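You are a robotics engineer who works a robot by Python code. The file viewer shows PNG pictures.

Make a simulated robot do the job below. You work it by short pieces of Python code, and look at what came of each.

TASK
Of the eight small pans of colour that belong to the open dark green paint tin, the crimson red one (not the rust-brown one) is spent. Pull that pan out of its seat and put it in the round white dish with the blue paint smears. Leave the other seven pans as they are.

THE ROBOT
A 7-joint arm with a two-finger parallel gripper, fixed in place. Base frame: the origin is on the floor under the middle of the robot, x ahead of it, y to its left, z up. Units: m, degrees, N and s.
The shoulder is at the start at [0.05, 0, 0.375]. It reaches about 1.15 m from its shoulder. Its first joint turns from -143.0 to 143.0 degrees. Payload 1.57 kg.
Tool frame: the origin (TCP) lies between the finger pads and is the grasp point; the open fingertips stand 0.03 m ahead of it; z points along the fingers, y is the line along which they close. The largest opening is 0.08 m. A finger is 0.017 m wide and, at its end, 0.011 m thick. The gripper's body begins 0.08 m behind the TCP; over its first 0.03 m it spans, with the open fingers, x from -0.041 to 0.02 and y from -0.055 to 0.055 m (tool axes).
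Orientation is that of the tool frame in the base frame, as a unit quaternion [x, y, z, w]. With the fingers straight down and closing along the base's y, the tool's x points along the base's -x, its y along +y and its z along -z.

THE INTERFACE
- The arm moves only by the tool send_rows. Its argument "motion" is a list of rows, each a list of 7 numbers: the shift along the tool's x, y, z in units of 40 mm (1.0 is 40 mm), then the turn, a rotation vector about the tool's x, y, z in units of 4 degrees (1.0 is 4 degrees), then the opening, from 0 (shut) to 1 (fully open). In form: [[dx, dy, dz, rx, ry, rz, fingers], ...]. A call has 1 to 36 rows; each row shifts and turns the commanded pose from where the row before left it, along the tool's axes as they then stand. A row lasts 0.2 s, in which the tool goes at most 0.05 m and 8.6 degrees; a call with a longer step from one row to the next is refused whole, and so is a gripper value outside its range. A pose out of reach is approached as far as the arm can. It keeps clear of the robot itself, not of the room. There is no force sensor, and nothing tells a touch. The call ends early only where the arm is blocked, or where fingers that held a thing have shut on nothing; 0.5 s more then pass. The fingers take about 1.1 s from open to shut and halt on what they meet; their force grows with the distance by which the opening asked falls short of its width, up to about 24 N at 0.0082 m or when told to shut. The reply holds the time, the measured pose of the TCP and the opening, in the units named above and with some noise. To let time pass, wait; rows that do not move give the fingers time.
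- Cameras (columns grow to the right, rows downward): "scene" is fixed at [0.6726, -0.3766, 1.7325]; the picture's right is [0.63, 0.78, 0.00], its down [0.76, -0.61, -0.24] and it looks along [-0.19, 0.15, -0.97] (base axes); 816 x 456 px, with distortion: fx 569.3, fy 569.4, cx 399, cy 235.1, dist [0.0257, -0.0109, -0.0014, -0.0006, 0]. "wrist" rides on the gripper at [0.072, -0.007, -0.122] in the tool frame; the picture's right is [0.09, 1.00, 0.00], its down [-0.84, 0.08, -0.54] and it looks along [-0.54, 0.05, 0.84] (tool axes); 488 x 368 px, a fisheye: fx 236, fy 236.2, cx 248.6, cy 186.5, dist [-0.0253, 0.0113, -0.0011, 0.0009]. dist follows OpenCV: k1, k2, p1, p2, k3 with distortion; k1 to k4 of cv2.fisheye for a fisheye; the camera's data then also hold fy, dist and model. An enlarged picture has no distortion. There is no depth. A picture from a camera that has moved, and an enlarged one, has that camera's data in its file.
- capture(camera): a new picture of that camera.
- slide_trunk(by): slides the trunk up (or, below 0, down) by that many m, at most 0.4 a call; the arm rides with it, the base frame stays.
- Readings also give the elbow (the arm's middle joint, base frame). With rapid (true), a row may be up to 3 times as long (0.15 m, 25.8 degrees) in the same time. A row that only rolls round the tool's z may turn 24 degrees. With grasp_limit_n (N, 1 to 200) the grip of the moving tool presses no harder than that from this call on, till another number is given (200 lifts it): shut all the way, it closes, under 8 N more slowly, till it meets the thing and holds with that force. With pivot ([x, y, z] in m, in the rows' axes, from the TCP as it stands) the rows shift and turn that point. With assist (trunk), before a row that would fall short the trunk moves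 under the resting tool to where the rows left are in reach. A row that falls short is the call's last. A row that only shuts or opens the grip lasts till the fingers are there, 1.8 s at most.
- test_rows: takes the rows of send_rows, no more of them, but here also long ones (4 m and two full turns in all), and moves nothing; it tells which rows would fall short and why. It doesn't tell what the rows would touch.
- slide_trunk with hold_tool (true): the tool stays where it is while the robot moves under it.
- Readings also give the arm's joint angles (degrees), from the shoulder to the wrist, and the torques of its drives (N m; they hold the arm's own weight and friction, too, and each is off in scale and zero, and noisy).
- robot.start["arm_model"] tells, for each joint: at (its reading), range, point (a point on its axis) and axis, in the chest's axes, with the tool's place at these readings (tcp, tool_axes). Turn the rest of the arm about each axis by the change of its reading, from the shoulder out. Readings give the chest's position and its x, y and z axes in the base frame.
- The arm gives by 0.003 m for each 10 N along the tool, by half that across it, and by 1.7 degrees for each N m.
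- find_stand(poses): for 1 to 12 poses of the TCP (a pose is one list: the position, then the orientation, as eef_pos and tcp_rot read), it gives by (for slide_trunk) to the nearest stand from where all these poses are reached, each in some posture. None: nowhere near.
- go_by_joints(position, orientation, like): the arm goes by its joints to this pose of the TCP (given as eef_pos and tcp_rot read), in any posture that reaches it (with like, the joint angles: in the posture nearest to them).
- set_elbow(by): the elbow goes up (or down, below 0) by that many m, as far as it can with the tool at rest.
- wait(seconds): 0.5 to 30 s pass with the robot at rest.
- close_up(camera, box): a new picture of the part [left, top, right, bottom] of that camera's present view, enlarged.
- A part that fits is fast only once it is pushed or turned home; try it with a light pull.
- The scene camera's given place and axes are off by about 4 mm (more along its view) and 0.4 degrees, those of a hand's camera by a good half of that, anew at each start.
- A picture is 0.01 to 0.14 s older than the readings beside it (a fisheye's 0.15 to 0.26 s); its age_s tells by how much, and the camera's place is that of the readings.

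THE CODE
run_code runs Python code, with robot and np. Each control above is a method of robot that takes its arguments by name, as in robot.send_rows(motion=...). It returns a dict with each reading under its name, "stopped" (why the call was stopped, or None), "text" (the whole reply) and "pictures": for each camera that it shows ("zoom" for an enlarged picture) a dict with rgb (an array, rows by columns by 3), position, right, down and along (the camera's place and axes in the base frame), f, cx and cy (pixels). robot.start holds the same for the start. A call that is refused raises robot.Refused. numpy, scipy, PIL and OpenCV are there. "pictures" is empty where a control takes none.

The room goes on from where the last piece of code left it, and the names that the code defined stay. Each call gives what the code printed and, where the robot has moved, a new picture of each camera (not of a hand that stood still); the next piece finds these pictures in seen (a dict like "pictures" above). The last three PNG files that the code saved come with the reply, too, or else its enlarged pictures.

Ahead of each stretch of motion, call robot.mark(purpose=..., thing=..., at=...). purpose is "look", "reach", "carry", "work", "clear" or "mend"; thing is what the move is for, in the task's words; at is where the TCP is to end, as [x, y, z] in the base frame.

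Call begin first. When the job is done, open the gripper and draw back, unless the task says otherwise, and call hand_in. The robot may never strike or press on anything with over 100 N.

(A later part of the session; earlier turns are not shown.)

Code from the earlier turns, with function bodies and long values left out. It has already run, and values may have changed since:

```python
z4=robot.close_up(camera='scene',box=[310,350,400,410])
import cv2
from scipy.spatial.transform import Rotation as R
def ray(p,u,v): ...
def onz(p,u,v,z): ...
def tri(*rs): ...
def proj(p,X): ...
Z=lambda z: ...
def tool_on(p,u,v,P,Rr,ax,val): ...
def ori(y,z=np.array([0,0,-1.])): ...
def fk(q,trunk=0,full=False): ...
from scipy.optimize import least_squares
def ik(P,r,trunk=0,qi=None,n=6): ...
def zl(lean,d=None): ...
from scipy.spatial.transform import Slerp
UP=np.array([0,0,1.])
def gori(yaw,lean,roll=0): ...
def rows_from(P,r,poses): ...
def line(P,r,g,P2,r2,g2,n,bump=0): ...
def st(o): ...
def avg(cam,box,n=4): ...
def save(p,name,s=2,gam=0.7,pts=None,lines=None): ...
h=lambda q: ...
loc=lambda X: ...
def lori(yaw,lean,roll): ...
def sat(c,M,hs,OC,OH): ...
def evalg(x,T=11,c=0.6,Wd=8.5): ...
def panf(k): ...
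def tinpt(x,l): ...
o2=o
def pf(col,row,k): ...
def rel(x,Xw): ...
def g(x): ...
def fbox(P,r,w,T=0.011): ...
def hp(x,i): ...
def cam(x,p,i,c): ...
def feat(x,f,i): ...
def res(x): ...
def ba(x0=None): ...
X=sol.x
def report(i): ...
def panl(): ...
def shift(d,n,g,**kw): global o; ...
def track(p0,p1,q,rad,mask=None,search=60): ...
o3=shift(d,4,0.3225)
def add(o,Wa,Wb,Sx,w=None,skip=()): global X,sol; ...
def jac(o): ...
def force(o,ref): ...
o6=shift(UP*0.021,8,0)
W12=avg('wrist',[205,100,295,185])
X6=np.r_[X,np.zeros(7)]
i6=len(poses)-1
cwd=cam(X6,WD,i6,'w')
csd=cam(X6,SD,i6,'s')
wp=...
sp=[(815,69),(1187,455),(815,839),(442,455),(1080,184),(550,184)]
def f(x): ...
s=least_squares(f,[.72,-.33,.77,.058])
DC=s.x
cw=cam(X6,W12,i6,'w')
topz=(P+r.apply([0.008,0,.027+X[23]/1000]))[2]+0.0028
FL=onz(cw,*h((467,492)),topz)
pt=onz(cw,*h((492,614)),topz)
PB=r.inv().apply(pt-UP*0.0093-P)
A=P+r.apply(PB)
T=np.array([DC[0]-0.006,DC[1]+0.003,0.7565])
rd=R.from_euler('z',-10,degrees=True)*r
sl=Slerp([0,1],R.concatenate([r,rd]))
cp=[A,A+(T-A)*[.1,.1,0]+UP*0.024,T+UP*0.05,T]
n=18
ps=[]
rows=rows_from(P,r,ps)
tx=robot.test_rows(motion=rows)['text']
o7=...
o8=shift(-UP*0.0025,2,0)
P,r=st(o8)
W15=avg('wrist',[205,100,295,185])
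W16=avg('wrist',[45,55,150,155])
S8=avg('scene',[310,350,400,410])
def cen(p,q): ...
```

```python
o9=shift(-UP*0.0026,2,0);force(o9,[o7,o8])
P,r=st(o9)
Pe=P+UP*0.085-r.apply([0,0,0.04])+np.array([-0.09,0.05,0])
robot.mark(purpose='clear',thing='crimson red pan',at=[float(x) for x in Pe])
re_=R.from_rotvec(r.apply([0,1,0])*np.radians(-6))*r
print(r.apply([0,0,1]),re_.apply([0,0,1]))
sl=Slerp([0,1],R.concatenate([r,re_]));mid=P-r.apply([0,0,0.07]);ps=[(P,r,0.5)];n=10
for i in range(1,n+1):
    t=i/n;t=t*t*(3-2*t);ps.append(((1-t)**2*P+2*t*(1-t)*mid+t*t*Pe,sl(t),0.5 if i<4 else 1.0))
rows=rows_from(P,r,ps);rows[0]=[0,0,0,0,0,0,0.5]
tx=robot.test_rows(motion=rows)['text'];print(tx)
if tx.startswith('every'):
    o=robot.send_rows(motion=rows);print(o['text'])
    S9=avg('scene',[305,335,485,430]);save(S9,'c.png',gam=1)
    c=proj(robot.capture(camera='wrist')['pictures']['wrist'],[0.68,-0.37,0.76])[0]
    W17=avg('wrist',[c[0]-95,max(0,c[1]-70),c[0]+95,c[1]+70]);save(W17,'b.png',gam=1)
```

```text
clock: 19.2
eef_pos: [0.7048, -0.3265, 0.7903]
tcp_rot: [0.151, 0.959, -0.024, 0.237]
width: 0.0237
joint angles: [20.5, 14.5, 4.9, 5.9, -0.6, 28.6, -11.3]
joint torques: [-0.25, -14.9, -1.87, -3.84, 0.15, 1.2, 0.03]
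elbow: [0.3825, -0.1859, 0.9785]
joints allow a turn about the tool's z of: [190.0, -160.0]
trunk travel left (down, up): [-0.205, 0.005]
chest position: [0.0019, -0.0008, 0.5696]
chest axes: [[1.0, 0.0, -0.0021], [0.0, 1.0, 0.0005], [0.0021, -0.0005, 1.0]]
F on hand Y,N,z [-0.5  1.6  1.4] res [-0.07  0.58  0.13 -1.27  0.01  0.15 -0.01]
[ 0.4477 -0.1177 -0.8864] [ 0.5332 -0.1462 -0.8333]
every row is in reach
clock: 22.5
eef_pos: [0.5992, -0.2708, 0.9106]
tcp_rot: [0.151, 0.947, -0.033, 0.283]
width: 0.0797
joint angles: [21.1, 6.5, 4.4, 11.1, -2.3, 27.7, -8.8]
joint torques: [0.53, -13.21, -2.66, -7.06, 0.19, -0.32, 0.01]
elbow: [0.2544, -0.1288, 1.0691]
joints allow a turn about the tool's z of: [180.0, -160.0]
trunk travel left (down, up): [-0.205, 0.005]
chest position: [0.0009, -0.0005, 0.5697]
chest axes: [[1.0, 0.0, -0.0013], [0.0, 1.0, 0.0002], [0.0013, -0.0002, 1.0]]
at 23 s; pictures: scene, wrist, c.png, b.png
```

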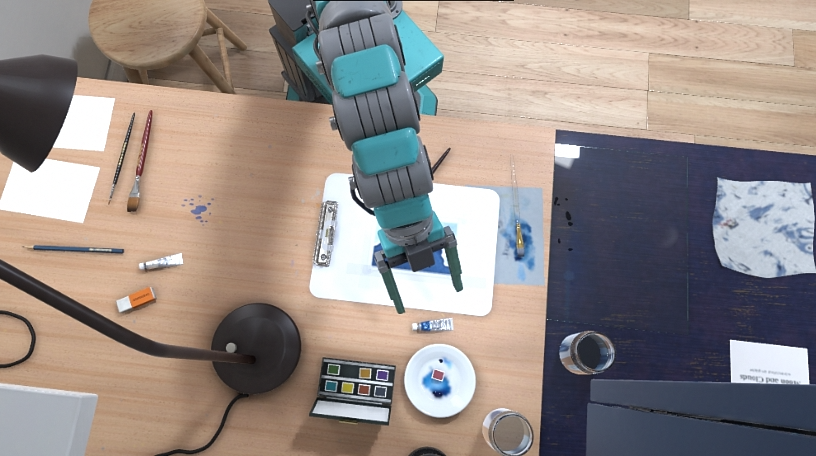

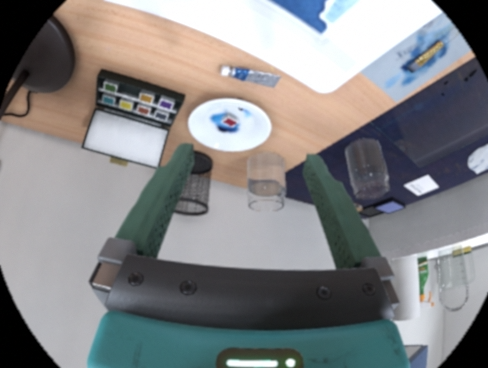

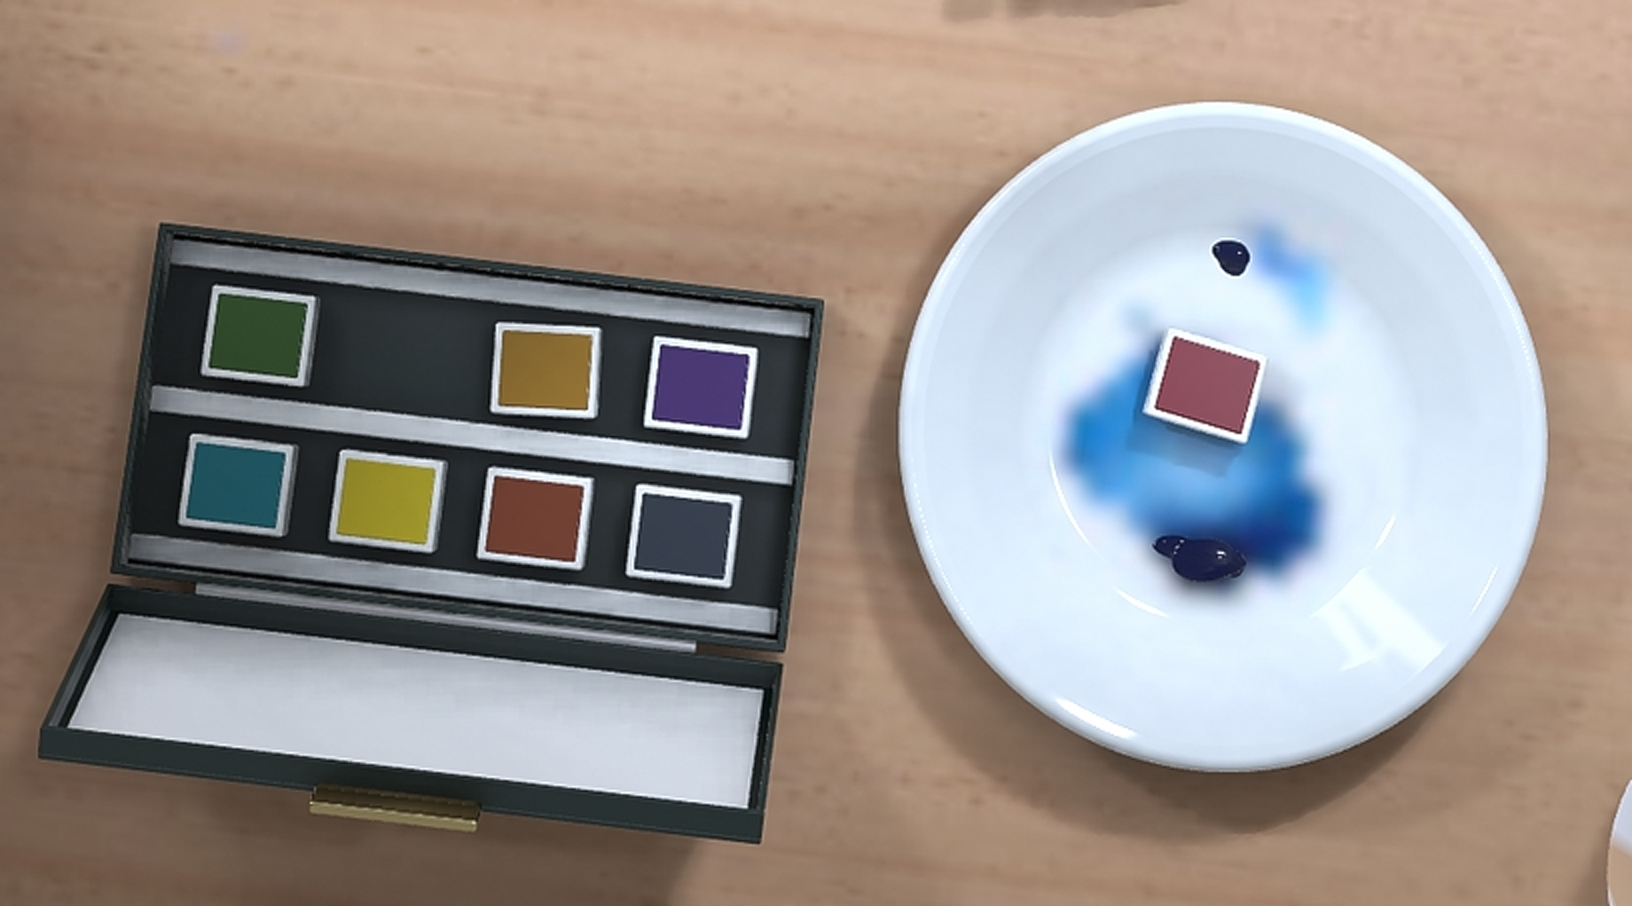

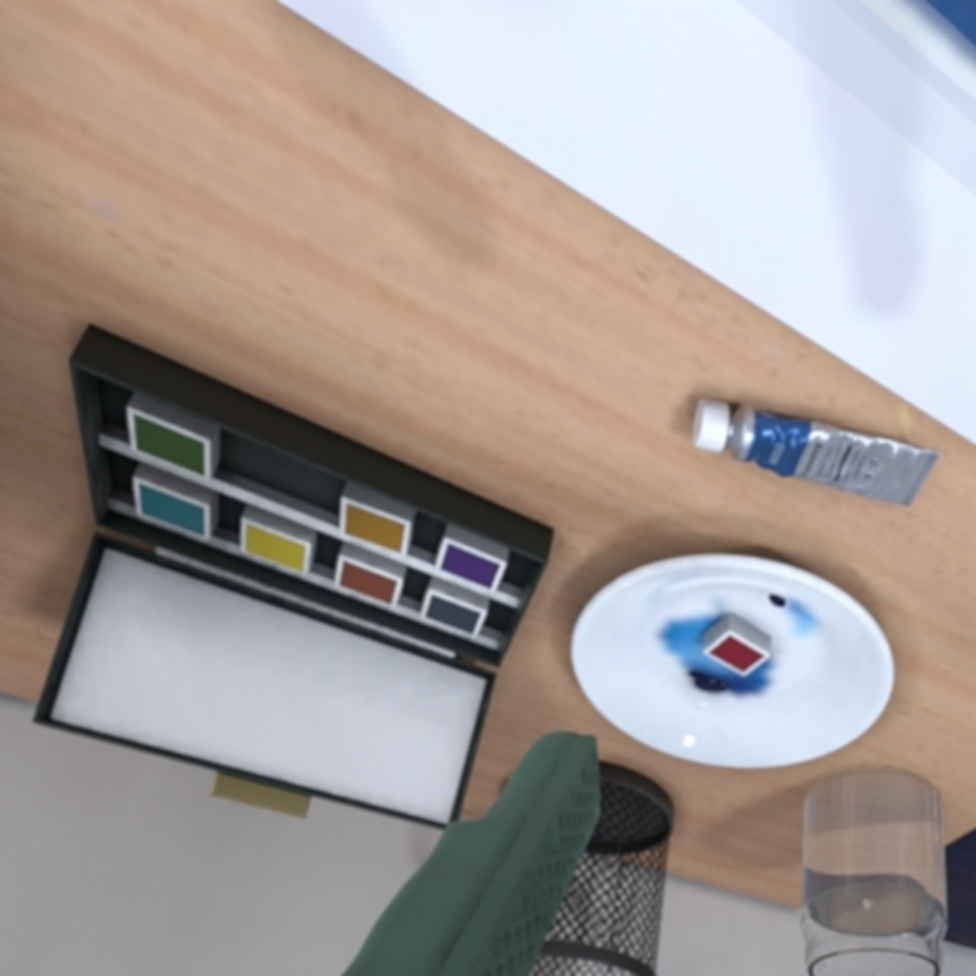

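Request:
hand_in()

```text
Handed in.
```

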